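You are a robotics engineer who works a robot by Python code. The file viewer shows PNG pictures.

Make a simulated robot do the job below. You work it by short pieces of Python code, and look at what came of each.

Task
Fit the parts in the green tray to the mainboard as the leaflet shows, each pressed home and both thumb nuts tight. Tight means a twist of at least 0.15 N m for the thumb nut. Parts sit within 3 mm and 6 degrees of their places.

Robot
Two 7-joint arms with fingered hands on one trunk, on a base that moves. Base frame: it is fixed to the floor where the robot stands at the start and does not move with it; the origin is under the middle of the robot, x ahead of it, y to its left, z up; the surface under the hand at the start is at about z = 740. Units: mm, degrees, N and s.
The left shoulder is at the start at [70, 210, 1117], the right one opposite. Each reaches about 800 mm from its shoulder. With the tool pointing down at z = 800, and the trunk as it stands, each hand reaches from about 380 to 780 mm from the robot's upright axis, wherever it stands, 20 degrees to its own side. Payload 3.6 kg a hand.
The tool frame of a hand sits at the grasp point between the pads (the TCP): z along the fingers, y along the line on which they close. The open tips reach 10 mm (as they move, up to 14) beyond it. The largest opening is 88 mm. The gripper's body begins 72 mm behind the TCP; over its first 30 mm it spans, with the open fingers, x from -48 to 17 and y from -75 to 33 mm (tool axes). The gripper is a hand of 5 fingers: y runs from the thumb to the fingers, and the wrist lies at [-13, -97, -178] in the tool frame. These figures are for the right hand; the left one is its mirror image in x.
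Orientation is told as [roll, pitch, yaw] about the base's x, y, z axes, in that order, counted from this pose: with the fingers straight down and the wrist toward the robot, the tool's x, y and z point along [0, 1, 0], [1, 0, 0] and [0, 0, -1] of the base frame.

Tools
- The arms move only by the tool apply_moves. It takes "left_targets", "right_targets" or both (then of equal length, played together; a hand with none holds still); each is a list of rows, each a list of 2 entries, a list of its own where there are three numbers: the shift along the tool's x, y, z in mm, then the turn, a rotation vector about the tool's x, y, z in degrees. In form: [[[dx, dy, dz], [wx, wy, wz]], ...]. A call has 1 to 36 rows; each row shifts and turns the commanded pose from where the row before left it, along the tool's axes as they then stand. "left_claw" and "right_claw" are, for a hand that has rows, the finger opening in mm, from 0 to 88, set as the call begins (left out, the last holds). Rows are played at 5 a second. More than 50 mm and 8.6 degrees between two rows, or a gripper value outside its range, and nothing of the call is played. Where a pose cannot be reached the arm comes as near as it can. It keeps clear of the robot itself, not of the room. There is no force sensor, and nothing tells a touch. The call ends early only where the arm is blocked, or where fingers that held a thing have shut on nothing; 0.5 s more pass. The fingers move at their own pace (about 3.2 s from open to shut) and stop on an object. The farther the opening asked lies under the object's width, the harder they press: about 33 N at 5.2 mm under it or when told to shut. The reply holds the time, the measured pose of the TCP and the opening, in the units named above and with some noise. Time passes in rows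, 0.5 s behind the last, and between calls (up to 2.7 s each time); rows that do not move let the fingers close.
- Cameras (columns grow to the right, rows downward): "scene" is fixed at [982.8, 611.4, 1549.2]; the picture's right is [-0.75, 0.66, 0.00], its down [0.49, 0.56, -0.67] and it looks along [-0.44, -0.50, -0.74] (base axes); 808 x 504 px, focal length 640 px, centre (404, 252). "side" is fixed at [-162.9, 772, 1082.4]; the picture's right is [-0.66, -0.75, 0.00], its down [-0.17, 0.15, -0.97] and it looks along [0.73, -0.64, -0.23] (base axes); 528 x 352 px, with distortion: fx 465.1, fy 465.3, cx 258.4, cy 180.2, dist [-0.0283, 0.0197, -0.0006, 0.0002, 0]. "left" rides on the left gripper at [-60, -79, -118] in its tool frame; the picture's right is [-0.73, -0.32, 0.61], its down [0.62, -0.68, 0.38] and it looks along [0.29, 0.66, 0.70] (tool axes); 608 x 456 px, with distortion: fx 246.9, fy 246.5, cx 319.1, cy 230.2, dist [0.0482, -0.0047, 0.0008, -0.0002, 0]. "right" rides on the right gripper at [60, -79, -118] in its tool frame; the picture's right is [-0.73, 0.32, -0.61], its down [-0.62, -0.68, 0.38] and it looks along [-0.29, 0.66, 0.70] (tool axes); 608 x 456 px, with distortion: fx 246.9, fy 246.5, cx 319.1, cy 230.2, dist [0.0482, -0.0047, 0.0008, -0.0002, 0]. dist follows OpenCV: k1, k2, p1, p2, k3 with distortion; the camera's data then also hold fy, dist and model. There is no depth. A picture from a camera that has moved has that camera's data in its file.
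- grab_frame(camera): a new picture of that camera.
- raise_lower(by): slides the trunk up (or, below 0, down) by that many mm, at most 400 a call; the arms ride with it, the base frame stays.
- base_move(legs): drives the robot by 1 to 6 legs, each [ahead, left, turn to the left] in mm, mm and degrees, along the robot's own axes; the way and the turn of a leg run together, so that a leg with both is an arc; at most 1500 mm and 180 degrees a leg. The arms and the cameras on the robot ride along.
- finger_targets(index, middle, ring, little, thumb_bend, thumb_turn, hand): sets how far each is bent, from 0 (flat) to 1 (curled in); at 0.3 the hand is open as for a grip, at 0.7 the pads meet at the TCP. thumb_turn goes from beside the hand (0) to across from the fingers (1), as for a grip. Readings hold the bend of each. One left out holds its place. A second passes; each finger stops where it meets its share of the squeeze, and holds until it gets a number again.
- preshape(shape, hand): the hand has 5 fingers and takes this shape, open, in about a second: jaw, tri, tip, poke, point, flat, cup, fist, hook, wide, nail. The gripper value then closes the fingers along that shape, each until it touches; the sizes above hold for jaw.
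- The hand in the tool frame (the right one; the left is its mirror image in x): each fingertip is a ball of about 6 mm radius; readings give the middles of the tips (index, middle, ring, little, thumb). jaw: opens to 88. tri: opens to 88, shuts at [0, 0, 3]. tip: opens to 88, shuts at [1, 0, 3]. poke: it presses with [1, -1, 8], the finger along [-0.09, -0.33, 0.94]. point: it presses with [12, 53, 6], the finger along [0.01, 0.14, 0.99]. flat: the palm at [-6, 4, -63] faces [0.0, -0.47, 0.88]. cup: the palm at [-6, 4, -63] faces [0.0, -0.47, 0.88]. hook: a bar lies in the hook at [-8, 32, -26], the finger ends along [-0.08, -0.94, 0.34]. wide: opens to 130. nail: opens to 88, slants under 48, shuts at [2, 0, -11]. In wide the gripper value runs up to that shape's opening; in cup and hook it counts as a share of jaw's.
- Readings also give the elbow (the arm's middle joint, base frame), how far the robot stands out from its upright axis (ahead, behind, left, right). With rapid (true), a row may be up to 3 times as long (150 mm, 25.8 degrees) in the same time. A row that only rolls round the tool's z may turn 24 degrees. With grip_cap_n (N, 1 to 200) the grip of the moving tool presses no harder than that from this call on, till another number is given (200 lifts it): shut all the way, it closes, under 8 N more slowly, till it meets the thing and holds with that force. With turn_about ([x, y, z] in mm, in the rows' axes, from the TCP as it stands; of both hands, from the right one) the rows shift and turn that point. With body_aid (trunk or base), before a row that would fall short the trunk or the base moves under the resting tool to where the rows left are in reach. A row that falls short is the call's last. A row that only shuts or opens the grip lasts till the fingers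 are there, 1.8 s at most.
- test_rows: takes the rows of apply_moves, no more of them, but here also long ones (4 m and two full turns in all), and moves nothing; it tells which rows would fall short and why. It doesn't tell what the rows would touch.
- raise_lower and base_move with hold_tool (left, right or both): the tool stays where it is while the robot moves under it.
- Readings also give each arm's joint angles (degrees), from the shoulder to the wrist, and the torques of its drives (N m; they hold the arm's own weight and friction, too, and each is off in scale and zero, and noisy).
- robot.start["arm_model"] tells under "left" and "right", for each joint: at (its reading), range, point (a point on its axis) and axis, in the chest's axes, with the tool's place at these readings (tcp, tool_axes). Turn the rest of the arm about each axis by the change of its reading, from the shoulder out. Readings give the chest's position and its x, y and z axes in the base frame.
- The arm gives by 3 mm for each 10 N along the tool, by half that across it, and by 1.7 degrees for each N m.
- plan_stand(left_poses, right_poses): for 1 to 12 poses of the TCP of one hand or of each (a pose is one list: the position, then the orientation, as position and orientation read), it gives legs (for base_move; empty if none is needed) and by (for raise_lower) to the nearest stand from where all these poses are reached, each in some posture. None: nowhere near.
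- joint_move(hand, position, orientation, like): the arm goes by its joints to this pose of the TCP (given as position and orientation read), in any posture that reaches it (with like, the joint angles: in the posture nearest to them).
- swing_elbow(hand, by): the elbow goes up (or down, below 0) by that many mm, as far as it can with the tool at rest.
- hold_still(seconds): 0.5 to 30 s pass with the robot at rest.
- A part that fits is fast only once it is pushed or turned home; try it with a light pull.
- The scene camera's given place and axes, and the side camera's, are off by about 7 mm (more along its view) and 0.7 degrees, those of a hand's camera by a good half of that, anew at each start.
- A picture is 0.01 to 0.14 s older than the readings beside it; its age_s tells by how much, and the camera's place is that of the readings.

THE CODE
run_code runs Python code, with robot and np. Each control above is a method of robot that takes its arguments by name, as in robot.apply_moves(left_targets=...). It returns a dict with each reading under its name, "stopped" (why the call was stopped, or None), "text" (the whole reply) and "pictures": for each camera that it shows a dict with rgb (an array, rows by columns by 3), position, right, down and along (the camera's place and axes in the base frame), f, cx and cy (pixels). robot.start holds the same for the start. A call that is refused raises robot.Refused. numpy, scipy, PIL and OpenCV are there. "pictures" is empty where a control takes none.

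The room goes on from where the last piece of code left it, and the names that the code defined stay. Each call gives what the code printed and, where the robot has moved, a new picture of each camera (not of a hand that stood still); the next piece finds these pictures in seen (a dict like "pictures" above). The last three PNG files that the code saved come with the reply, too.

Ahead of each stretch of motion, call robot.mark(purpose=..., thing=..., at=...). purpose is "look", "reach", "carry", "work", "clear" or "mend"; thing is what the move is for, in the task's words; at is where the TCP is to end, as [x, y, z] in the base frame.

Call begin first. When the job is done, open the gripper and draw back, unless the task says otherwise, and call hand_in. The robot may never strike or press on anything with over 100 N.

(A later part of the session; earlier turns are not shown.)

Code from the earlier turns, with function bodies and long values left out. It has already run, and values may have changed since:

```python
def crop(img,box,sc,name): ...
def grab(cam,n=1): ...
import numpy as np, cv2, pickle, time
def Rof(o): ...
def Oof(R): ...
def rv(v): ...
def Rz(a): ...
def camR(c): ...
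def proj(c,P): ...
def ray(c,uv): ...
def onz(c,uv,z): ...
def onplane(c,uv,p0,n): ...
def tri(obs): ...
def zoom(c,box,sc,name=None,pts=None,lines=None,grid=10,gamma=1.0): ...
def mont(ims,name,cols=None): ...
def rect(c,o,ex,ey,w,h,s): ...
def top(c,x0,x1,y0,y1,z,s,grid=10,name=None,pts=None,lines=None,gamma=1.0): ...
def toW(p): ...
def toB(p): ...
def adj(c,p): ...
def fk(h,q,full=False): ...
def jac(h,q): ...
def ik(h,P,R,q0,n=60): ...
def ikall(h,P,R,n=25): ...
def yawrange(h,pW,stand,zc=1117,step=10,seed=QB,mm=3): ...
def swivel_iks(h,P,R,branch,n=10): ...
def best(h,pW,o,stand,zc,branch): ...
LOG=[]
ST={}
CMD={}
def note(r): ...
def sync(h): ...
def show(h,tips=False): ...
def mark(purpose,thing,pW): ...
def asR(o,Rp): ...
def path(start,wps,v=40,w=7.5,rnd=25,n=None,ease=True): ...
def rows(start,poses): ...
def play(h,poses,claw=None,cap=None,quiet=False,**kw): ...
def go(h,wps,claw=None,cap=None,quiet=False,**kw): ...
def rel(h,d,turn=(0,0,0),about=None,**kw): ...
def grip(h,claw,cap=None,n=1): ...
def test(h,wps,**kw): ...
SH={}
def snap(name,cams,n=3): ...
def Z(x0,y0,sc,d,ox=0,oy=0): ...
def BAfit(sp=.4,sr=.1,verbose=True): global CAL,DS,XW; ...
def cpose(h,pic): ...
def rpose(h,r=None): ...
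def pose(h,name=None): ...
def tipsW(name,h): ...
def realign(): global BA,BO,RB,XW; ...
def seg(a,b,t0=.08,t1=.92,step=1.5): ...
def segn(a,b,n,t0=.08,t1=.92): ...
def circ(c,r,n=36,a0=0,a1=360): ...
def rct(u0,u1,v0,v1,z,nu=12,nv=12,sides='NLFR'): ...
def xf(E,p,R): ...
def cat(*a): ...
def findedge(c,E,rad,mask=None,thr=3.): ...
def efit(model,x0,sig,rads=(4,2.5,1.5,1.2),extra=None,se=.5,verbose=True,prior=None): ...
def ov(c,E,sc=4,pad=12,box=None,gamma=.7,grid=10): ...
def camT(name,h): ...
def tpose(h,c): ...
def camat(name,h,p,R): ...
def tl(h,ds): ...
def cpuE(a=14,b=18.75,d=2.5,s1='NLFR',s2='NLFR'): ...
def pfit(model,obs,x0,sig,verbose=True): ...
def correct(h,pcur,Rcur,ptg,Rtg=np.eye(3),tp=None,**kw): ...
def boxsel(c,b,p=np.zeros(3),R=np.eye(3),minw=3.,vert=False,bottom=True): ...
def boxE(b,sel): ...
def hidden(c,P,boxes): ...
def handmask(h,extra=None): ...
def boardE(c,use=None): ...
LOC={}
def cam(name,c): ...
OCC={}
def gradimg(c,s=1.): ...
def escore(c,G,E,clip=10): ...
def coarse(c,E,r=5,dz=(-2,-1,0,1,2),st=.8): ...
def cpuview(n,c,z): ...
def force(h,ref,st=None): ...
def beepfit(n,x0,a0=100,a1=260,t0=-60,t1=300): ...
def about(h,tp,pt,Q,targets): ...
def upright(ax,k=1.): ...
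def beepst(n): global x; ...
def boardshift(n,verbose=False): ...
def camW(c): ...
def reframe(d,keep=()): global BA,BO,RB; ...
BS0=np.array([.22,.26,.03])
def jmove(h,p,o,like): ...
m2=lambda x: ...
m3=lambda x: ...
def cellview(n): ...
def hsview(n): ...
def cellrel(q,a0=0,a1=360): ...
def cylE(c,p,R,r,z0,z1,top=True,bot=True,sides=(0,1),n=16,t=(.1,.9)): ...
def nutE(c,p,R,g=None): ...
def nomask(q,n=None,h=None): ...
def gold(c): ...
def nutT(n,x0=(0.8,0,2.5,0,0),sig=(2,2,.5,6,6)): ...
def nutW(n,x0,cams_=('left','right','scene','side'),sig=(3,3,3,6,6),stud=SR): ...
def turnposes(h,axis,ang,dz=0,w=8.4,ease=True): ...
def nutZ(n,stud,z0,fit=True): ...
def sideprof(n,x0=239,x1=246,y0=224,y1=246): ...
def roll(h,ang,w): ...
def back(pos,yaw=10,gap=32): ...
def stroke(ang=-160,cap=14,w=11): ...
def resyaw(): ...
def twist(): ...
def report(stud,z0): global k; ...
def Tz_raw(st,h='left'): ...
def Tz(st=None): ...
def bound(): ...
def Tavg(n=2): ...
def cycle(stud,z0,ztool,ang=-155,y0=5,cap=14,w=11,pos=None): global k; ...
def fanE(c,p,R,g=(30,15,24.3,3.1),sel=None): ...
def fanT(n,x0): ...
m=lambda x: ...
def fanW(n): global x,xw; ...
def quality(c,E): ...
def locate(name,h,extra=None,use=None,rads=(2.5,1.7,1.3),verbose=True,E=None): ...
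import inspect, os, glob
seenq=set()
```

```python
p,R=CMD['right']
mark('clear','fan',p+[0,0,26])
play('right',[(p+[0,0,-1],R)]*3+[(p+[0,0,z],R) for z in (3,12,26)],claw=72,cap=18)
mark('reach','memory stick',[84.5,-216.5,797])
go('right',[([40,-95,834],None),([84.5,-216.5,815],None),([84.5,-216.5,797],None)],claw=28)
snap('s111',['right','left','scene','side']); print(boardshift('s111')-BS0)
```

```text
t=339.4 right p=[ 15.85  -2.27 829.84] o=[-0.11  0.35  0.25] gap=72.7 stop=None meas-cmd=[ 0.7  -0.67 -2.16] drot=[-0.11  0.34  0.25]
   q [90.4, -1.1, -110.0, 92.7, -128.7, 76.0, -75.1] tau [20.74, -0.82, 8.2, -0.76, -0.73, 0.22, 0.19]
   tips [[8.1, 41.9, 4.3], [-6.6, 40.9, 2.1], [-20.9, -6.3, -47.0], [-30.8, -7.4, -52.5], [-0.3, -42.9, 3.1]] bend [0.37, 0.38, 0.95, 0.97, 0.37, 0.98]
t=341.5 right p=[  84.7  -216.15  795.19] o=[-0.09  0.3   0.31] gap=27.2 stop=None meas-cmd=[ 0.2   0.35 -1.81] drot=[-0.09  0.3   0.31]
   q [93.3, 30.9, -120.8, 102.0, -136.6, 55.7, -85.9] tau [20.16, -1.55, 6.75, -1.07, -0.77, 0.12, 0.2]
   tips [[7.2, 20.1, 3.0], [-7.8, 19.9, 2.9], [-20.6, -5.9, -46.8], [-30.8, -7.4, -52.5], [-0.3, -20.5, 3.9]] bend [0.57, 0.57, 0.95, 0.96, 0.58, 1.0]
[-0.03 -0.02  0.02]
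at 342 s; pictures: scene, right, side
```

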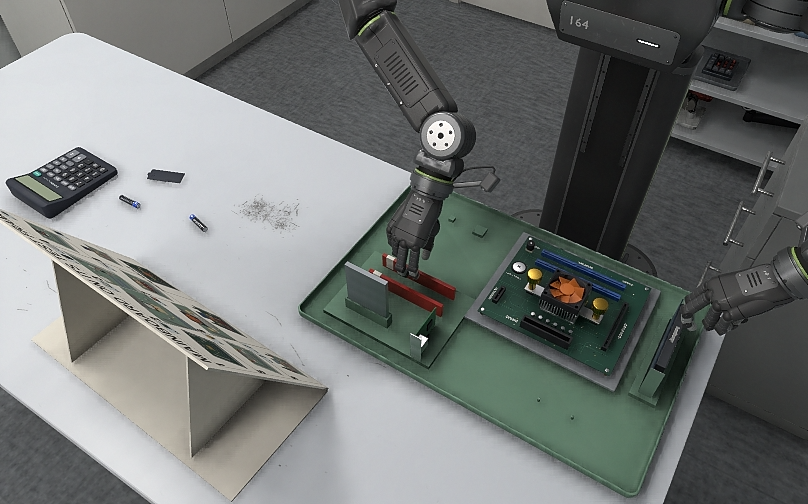

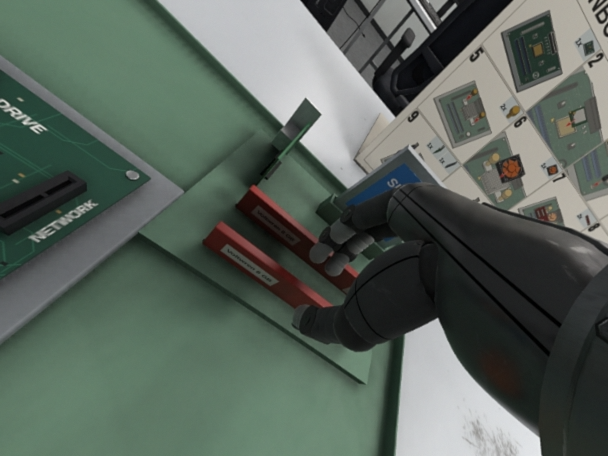

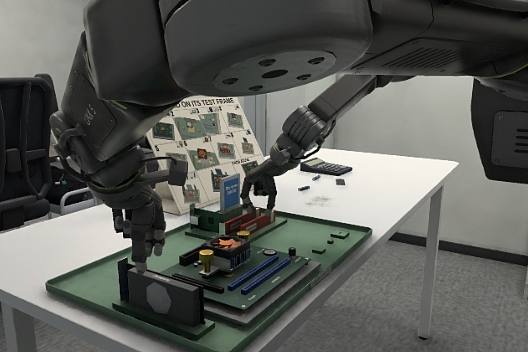

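```python
def rackB(g):
    u1,u2,vc,L,th,zt,zp,pu0,pu1,pv0,pv1=g[:11]
    return dict(m1=[u1-th/2,u1+th/2,vc-L/2,vc+L/2,zp,zt],m2=[u2-th/2,u2+th/2,vc-L/2,vc+L/2,zp,zt],pl=[pu0,pu1,pv0,pv1,744.4,zp])
g0=np.array([84.7,122.6,-215,133,7,779.4,750.7,67,209.5,-309.5,-119.9])
views=[('s110','scene'),('s110','side'),('s111','right'),('s22','right'),('s5','right'),('s101','right'),('s102','right'),('s32','left'),('s35','left')]
ims=[]
for n,h in views:
    c=nomask(cam(n,h),n,h); B=rackB(g0); E=cat(*[boxE(b,boxsel(c,b)) for b in B.values()])
    E=E[((E[:,0]-c['position'])@c['along'])>.5*np.linalg.norm(E[:,0]-c['position'],axis=1)]
    uv=proj(c,E[:,0]); w=min(uv[:,0].max(),608)-max(uv[:,0].min(),0)+24
    ims.append(ov(c,E,min(620/w,4)))
    print(n,h,(n,h) in LOC)
mont(ims,'a.png',3)
```

```text
s110 scene False
s110 side False
s111 right False
s22 right True
s5 right False
s101 right True
s102 right False
s32 left True
s35 left False
at 342 s; pictures: none, as the robot has not moved
```

View a.png

```text
The path a.png is not an absolute path, it should start with `/`. Maybe you meant /a.png?
```

```python
print(os.getcwd(),[i.shape for i in ims]); mont(ims[:6],'a.png',3); mont(ims[6:],'b.png',3)
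```

```text
/workdir/runs/start0 [(503, 620, 3), (256, 460, 3), (635, 620, 3), (764, 584, 3), (641, 598, 3), (860, 592, 3), (904, 612, 3), (1274, 586, 3), (1347, 585, 3)]
at 342 s; pictures: a.png, b.png
```

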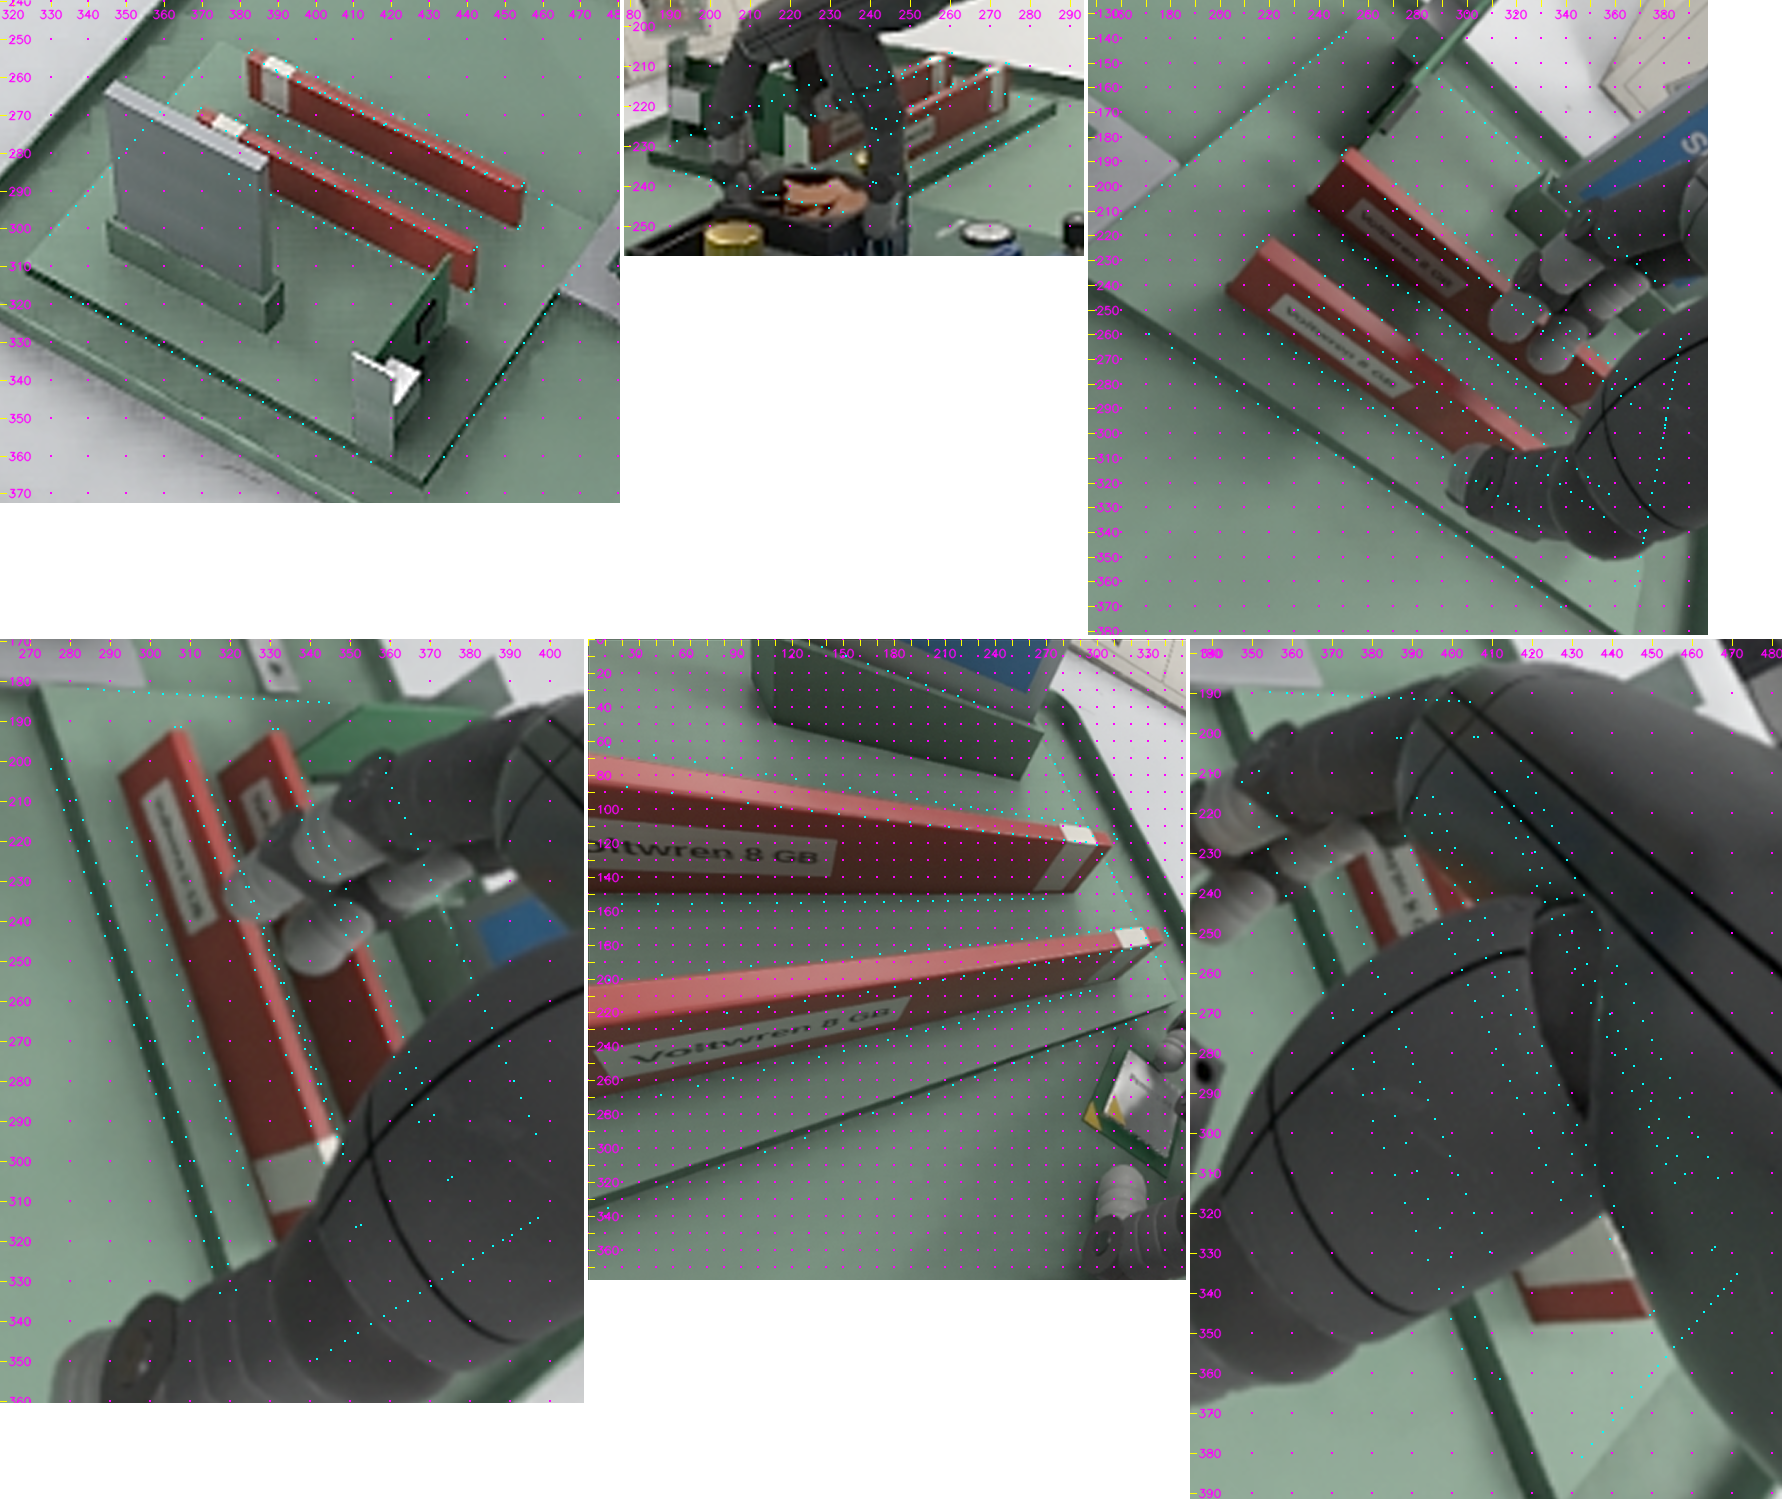

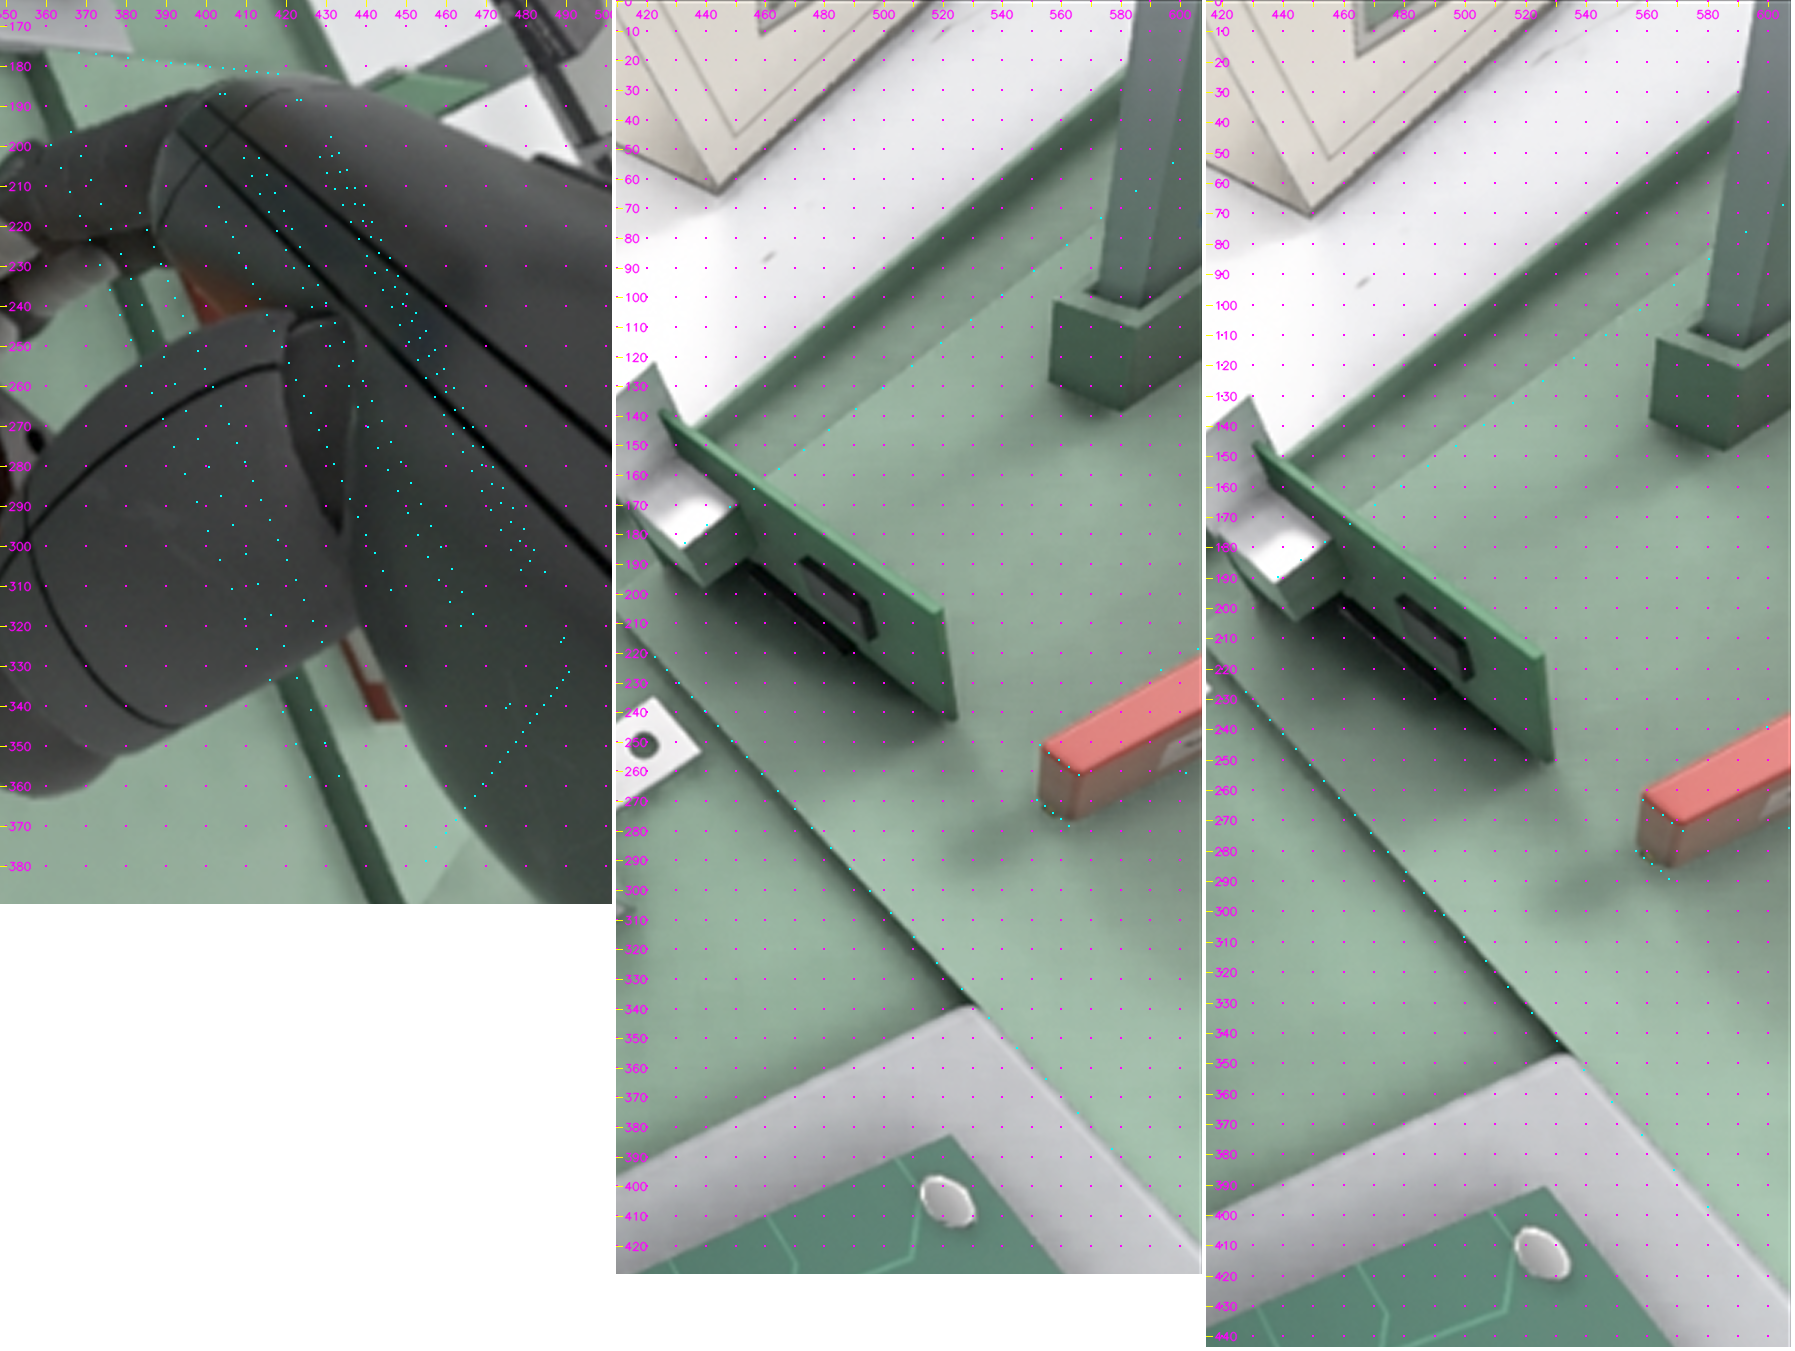

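```python
def vertE(c,b,p=np.zeros(3),R=np.eye(3),n=6,allv=False):
    "silhouette upright edges of a box: list of corner indices"
    o=(c['position']-p)@R; u0,u1,v0,v1=b[:4]; out=[]
    for i,(fu,fv) in enumerate([(o[0]<u0,o[1]<v0),(o[0]<u0,o[1]>v1),(o[0]>u1,o[1]<v0),(o[0]>u1,o[1]>v1)]):
        if fu!=fv or (allv and fu): out.append(i)
    return out
def vE(b,sel,n=6,t=(.12,.88)): return cat(*[segn([b[i//2],b[2+i%2],b[4]],[b[i//2],b[2+i%2],b[5]],n,*t) for i in sel])
def fullE(c,b,p=np.zeros(3),R=np.eye(3),**k):
    s1=boxsel(c,b,p,R,**k); s2=vertE(c,b,p,R)
    return lambda b:cat(boxE(b,s1),vE(b,s2))
def rackB(g):
    u1,u2,vc,vc2,L,th,zt,zbot,zp,pu0,pu1,pv0,pv1=g[:13]
    return dict(m1=[u1-th/2,u1+th/2,vc-L/2,vc+L/2,zbot,zt],m2=[u2-th/2,u2+th/2,vc2-L/2,vc2+L/2,zbot,zt],pl=[pu0,pu1,pv0,pv1,744.4,zp])
g0=np.array([84.7,122.6,-215,-215,133,7,779.4,751.5,750.7,67,209.5,-309.5,-119.9])
def polymask(P,d=5):
    m=np.zeros((456,608),np.uint8)
    for q in P: cv2.fillPoly(m,[np.array(q,np.int32)],1)
    return cv2.dilate(m,np.ones((d,d),np.uint8))>0
V={}
for n,h in [('s110','scene'),('s22','side'),('s111','right'),('s22','right'),('s5','right'),('s32','left')]:
    V[n,h]=nomask(cam(n,h),n,h)
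V['s111','right']['mask']=polymask([[(307,255),(320,228),(350,205),(400,180),(608,220),(608,456),(540,456),(420,320),(360,355),(292,332),(295,305),(338,303),(357,275),(330,280)]])
V['s22','right']['mask']=polymask([[(318,235),(332,212),(360,195),(410,180),(608,220),(608,456),(540,456),(420,335),(320,378),(275,375),(275,342),(330,320),(362,270),(362,240),(340,256)]])
V['s5','right']['mask']=handmask('right')
drv=[176,184,-280,-210,750,851]; nic=[135,200,-152,-130,750,800]
def mk(c):
    B=rackB(g0); F={k:fullE(c,b) for k,b in B.items()}
    f=lambda g:cat(*[F[k](b) for k,b in rackB(g).items()])
    E=f(g0); ok=~hidden(c,E[:,0],[B['m1'],B['m2'],drv,nic])&(((E[:,0]-c['position'])@c['along'])>.5*np.linalg.norm(E[:,0]-c['position'],axis=1))
    return lambda g:f(g)[ok]
FF={k:mk(c) for k,c in V.items()}
Eb=boardE(V['s111','right'],['ns','outline','screws','plate']); Eb=Eb[((Eb[:,0]-V['s111','right']['position'])@V['s111','right']['along'])>.5*np.linalg.norm(Eb[:,0]-V['s111','right']['position'],axis=1)]
def model(x):
    out=[]
    for i,(k,c) in enumerate(V.items()):
        E=FF[k](x)
        if k==('s111','right'): E=cat(E,Eb)
        out.append((adj(c,x[13+6*i:19+6*i]),E))
    return out
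sg=[2]*13+[.2,.2,.2,.03,.03,.03]*2+[2,2,2,.3,.3,.3]+[.3,.3,.3,.06,.06,.06]+[2,2,2,.4,.4,.4]+[.3,.3,.3,.06,.06,.06]
xr=efit(model,np.r_[g0,np.zeros(36)],sg,rads=(5,3.5,2.5,1.7,1.3))
c=adj(V['s111','right'],xr[25:31]); LOC['s111','right']=c; p,R=tpose('right',c); print(p,Oof(R),p-CMD['right'][0]); print(rackB(xr))
ims=[]
for c,E in model(xr)[:5]:
    uv=proj(c,E[:,0]); w=min(uv[:,0].max(),608)-max(uv[:,0].min(),0)+24; ims.append(ov(c,E,min(620/w,4),grid=0))
mont(ims,'a.png',3)
```

```text
x [  84.36  122.46 -214.93 -214.61  132.7     5.38  778.95  752.45  752.13   66.13  208.54 -309.7  -119.47    0.05   -0.07   -0.01    0.02    0.02    0.
    0.      0.07   -0.03   -0.03    0.     -0.     -0.29   -0.38   -1.18   -0.27   -0.14    0.08   -0.26   -0.24    0.03    0.05   -0.06   -0.      1.22
    1.46   -2.94    0.16    0.08    0.07   -0.23    0.32   -0.01   -0.05   -0.04   -0.01] 
  sd [0.18 0.2  0.24 0.22 0.34 0.05 0.18 0.23 0.2  0.18 0.3  0.33 0.13 0.19 0.19 0.2  0.02 0.02 0.03 0.19 0.19 0.2  0.01 0.02 0.03 0.53 0.38 0.25 0.1  0.14 0.08
 0.22 0.23 0.29 0.05 0.05 0.05 0.51 0.31 0.5  0.08 0.15 0.09 0.22 0.19 0.25 0.05 0.05 0.05] [(203, 203, 0.18), (122, 125, 0.15), (270, 421, 0.18), (152, 278, 0.08), (193, 229, 0.15), (58, 138, 0.15)]
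[  83.37 -215.46  795.56] [-0.03  0.56  0.15] [-1.13  1.04 -1.44]
{'m1': [np.float64(81.6715376906245), np.float64(87.04857004872899), np.float64(-281.2790644795962), np.float64(-148.5756799404914), np.float64(752.4455794485341), np.float64(778.9490089118672)], 'm2': [np.float64(119.77080710507953), np.float64(125.14783946318401), np.float64(-280.9589618075029), np.float64(-148.25557726839804), np.float64(752.4455794485341), np.float64(778.9490089118672)], 'pl': [np.float64(66.13252501919337), np.float64(208.53751246096388), np.float64(-309.69798046015745), np.float64(-119.46707977640577), 744.4, np.float64(752.1287650091917)]}
at 342 s; pictures: a.png
```

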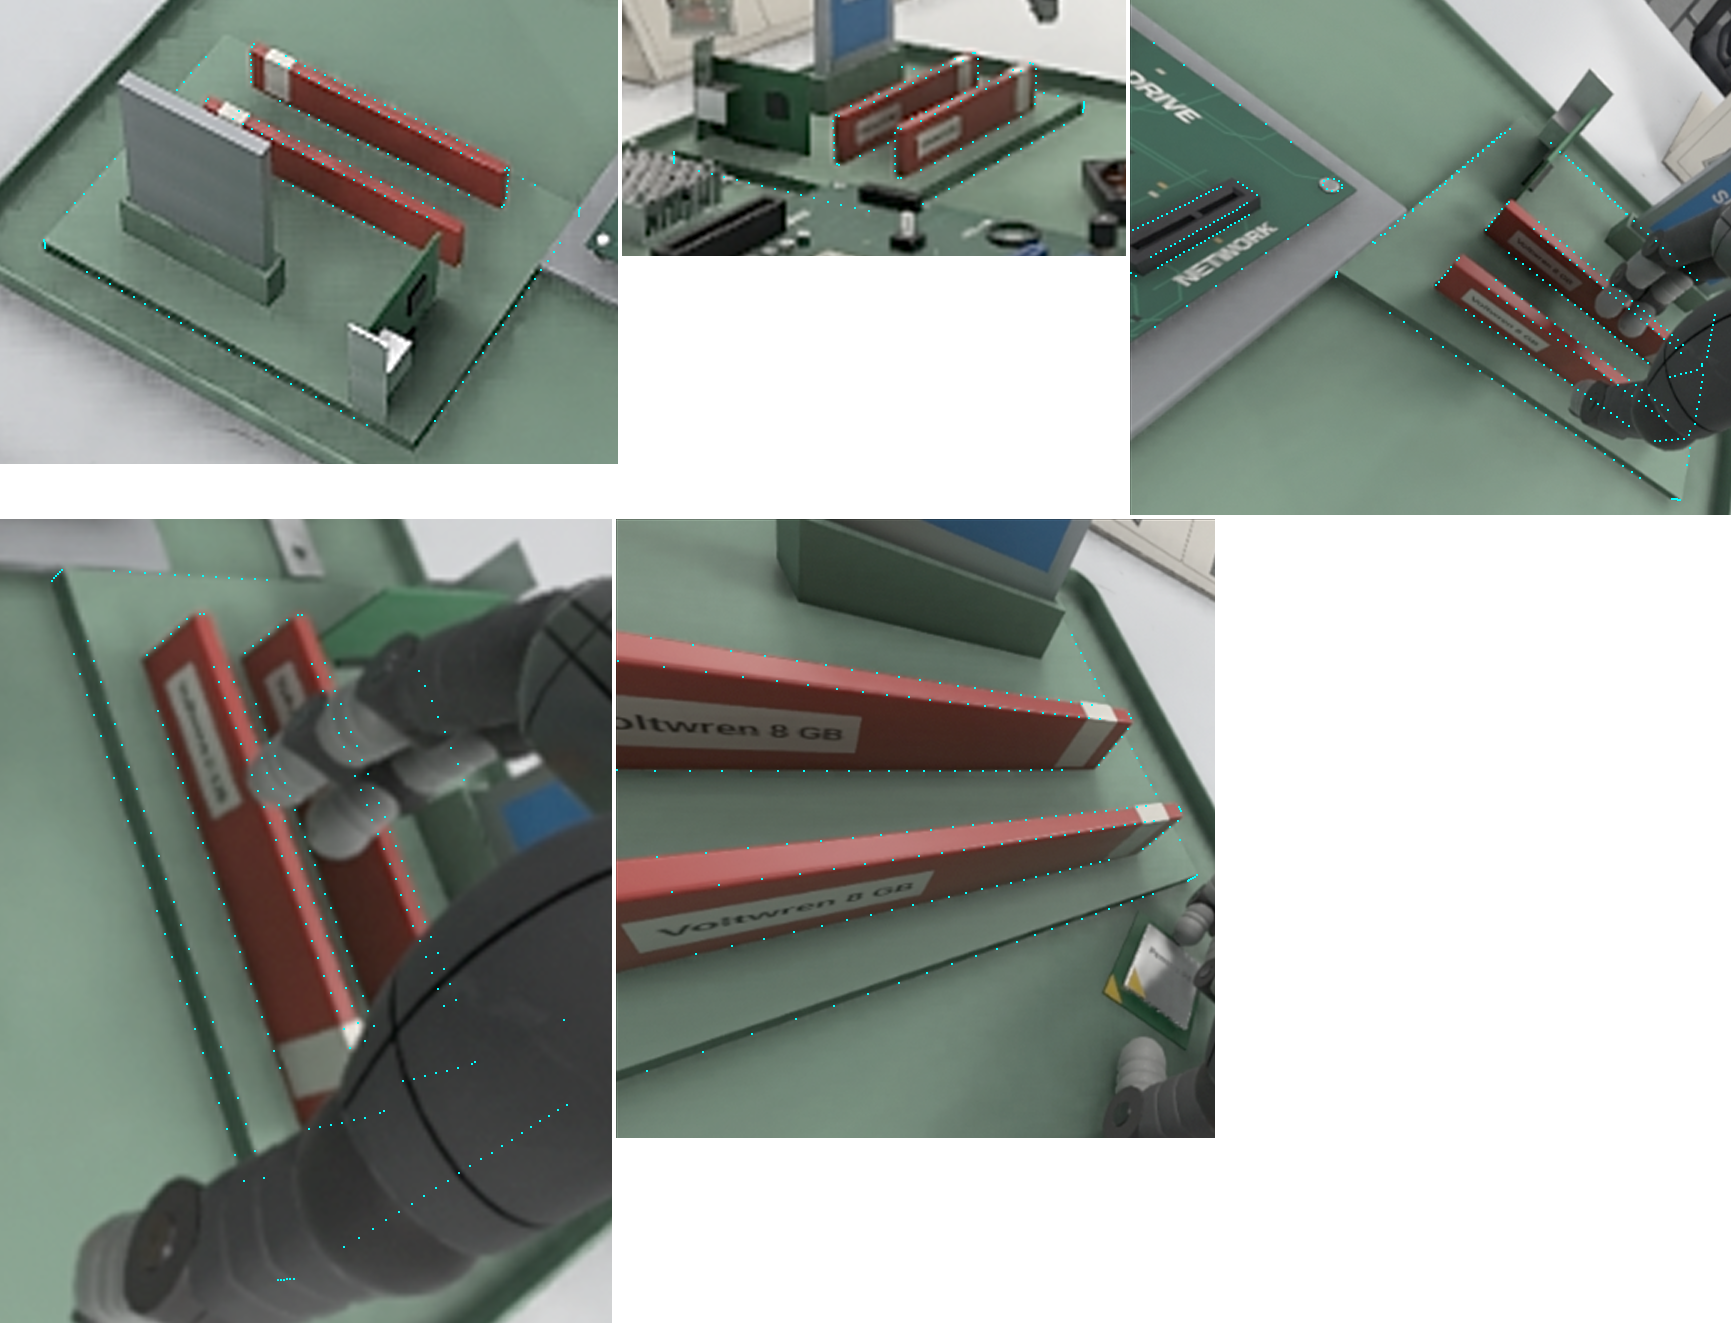

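```python
OR=[0,-.4,-.15]
mark('reach','memory stick',[85.8,-215.9,776.2])
go('right',[([85.8,-215.9,776.2],OR)],v=10,claw=20)
ref=dict(ST)
grip('right',0,25,n=2)
print(force('right',ref)); snap('s112',['right','side'])
```

```text
t=342.7 right p=[  86.73 -214.13  775.59] o=[ 0.06 -0.11  0.24] gap=20.1 stop=None meas-cmd=[ 0.93  1.77 -0.61] drot=[0.06 0.29 0.39]
   q [90.4, 29.8, -121.2, 99.5, -139.4, 54.6, -84.4] tau [20.53, -0.34, 7.18, -0.22, -0.78, -0.05, 0.16]
   tips [[6.9, 16.3, 2.9], [-7.7, 16.4, 4.1], [-20.8, -5.4, -46.6], [-30.7, -6.4, -51.2], [0.0, -17.1, 2.1]] bend [0.61, 0.61, 0.95, 0.96, 0.61, 1.0]
t=345.0 right p=[  86.8  -214.11  775.59] o=[-0.   -0.13  0.2 ] gap=0.2 stop=None meas-cmd=[ 1.    1.79 -0.61] drot=[-0.    0.27  0.35]
   q [90.4, 29.8, -121.1, 99.5, -139.6, 54.6, -84.3] tau [20.58, -1.35, 7.41, -0.81, -0.76, 0.03, 0.2]
   tips [[8.3, 5.4, 3.2], [-6.8, 5.8, 4.0], [-21.2, -6.6, -52.0], [-29.6, -6.1, -55.8], [-0.2, -6.0, 1.5]] bend [0.7, 0.7, 0.99, 1.0, 0.7, 1.0]
[-0.61 -0.55  0.3   0.07 -0.02  0.08]
at 345 s; pictures: scene, right, side
```

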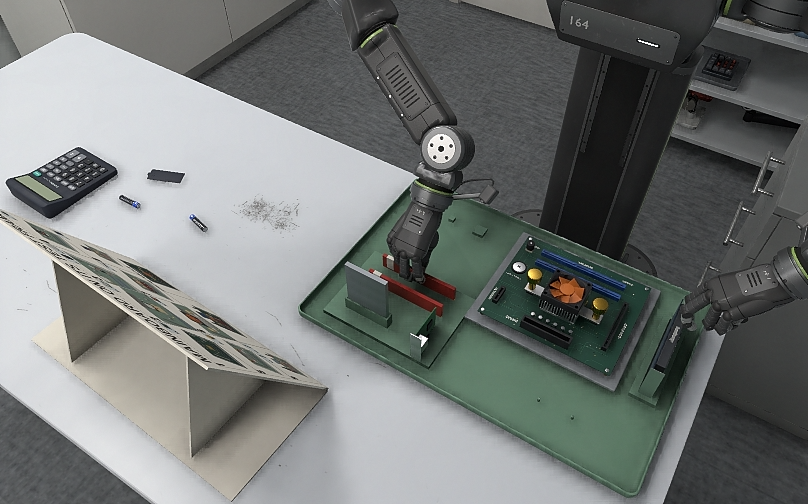

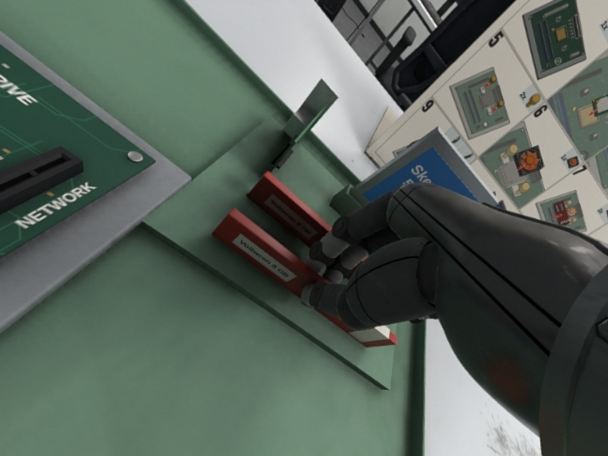

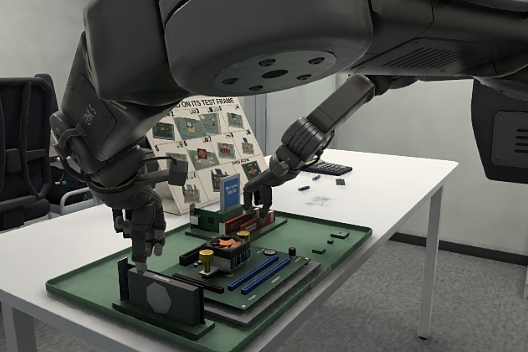

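```python
p,R=CMD['right']
mark('carry','memory stick',[-42.3,-1.4,809])
play('right',[(p+[0,0,z],R) for z in (3,8,16)],quiet=True); print(force('right',ref),ST['right_finger_gap'])
snap('s113',['right','side'])
mont([zoom(SH['s112']['right'],(190,190,420,370),3.5,grid=20,gamma=.7),zoom(SH['s113']['right'],(190,190,420,370),3.5,grid=20,gamma=.7),zoom(SH['s113']['side'],(200,170,300,245),7,grid=20,gamma=.7)],'a.png',2)
```

```text
[ 0.84  0.49 -2.22  0.01 -0.04  0.07] 0.2
at 346 s; pictures: scene, right, side, a.png
```

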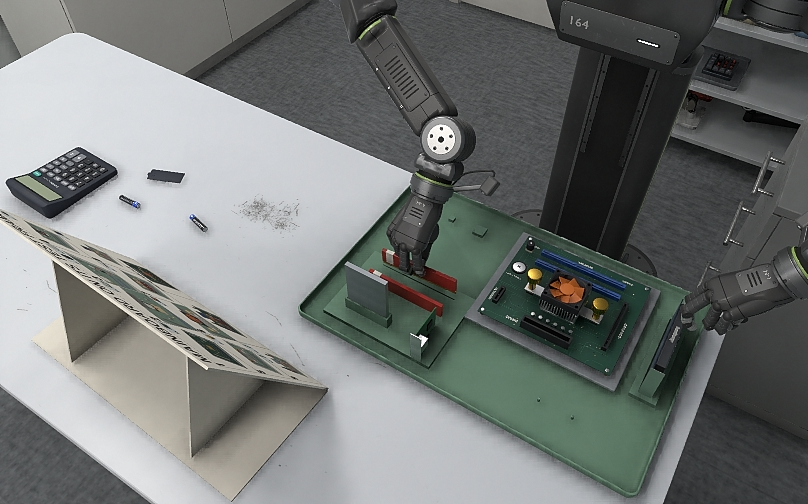

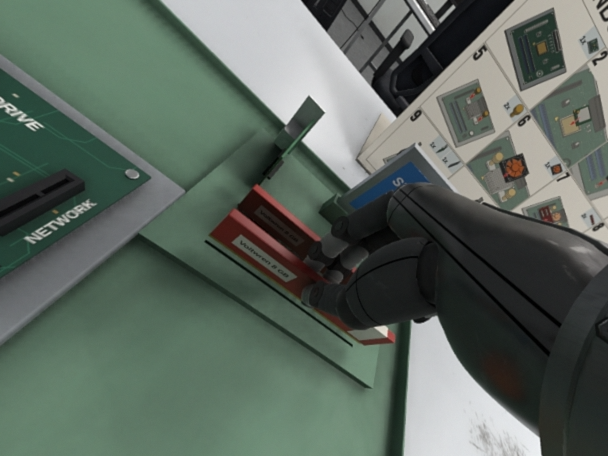

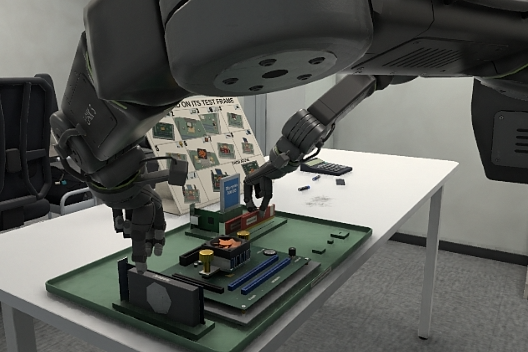

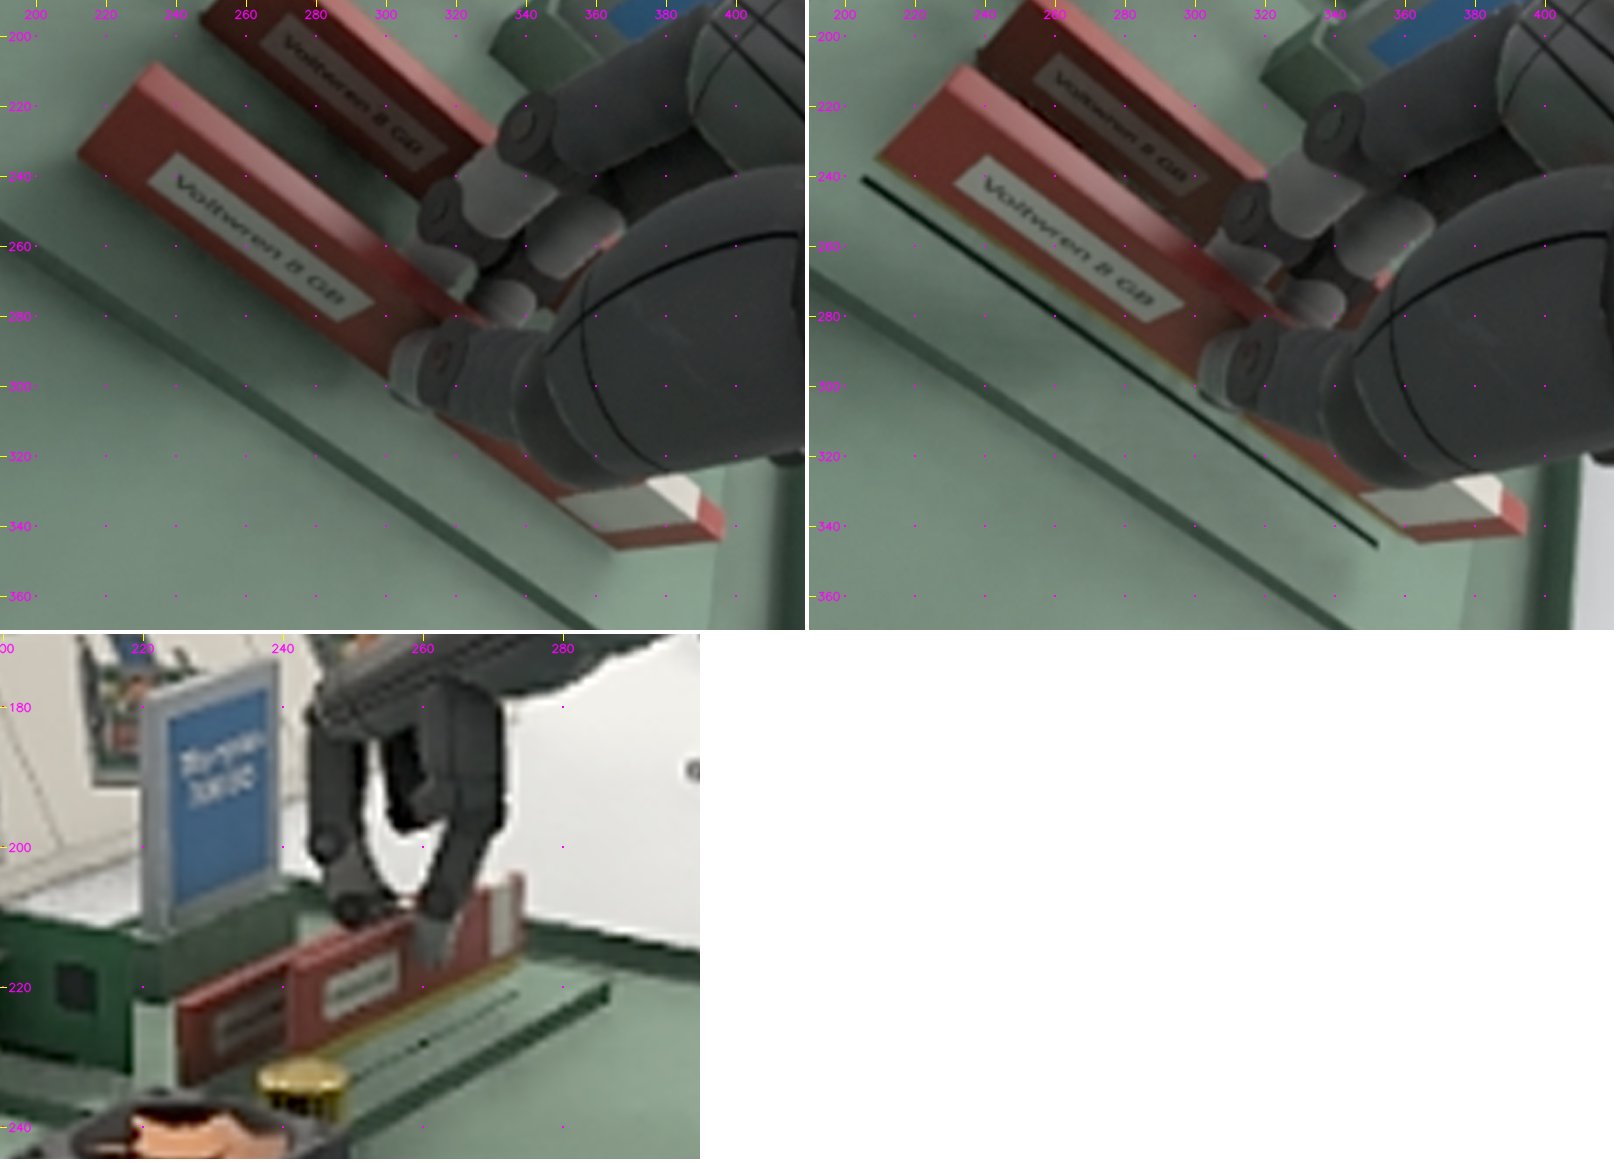

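```python
RK=rackB(xr)
def rackE(c,use=('m2','pl'),occ=()):
    E=cat(*[fullE(c,RK[k])(RK[k]) for k in use],boardE(c,['ns','outline','screws','plate']))
    return E[~hidden(c,E[:,0],[RK['m2']]*('m2' in use)+[drv,nic]+list(occ))]
stickm=[(234,204),(205,236),(362,348),(400,346),(398,330)]
c=locate('s113','right',[stickm],E=rackE(cam('s113','right')))
p,R=tpose('right',c); cs=cam('s113','side')
for nm,a,b in [('DIP',(316.5,250),(250,209)),('PIP',(340.5,225.5),(246,199.7)),('thumbIP',(316,292.5),(261.5,207.5))]:
    P,e=tri([(c,a),(cs,b)]); print(nm,(P-p)@R,e)
    for xx in (12,14,16): print('   ',(onplane(c,a,p+R[:,0]*xx,R[:,0])-p)@R)
o=rect(cs,p+R@[7,50,-90],-R[:,1],R[:,2],100,120,6).copy(); o=(255*(o/255.)**.55).astype(np.uint8)
o[::60]=(255,0,255); o[:,::60]=(255,0,255)
o2=rect(c,p+R@[14,50,-90],-R[:,1],R[:,2],100,120,6).copy(); o2=(255*(o2/255.)**.55).astype(np.uint8)
o2[::60]=(255,0,255); o2[:,::60]=(255,0,255)
mont([o,o2],'a.png',2)
```

```text
s113 right true tool [  85.32 -214.22  790.56] [0.07 0.3  0.12] true-cmd [-0.48  1.68 -1.64] true-cam [-0.43  1.3  -1.03] true-read [-1.38  0.54  0.06]
   alt [(106, 0.0), (106, 0.0), (106, 0.0), (78, 6.8), (67, 3.0)]
DIP [14.77 11.54 -9.04] [-0.02  0.07 -0.22 -0.13]
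    [12.   16.67 -2.9 ]
    [14.   13.01 -7.33]
    [ 16.     9.35 -11.76]
PIP [ 16.18  20.43 -28.44] [-0.03  0.06 -0.18 -0.16]
    [ 12.    29.16 -20.63]
    [ 14.    25.01 -24.37]
    [ 16.    20.86 -28.11]
thumbIP [  7.3  -14.48 -13.74] [ 0.02 -0.17  0.67  0.21]
    [ 12.   -19.86 -22.41]
    [ 14.   -22.1  -26.08]
    [ 16.   -24.34 -29.74]
at 346 s; pictures: a.png
```

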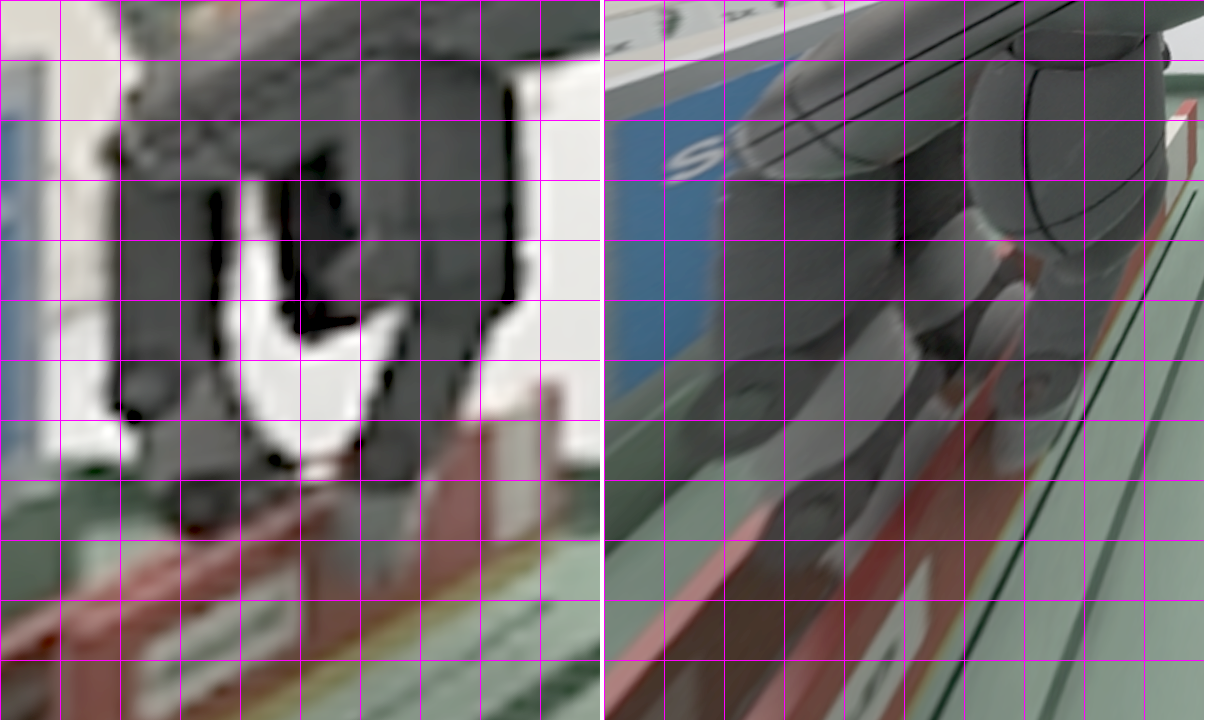

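```python
go('right',[([70,-205,826],None),([-42.5,-130,826],None),([-42.5,-1.4,820],None),([-42.5,-1.4,808.5],None)],rnd=30)
ref=dict(ST); snap('s114',['right','left','scene','side'])
mont([zoom(SH['s114']['right'],(170,180,420,380),3.5,grid=20,gamma=.7),zoom(SH['s114']['left'],(300,40,520,260),3.5,grid=20,gamma=.7),zoom(SH['s114']['side'],(200,205,310,300),6,grid=20,gamma=.7)],'a.png',2)
```

```text
t=348.6 right p=[-43.88  -0.64 806.85] o=[-0.21  0.05  0.15] gap=0.2 stop=None meas-cmd=[-1.38  0.76 -1.65] drot=[-0.21  0.45  0.3 ]
   q [89.5, -3.3, -113.6, 101.9, -131.7, 80.9, -63.7] tau [17.72, -1.97, 7.42, -0.91, -0.92, 0.22, 0.22]
at 349 s; pictures: scene, right, side, a.png
```

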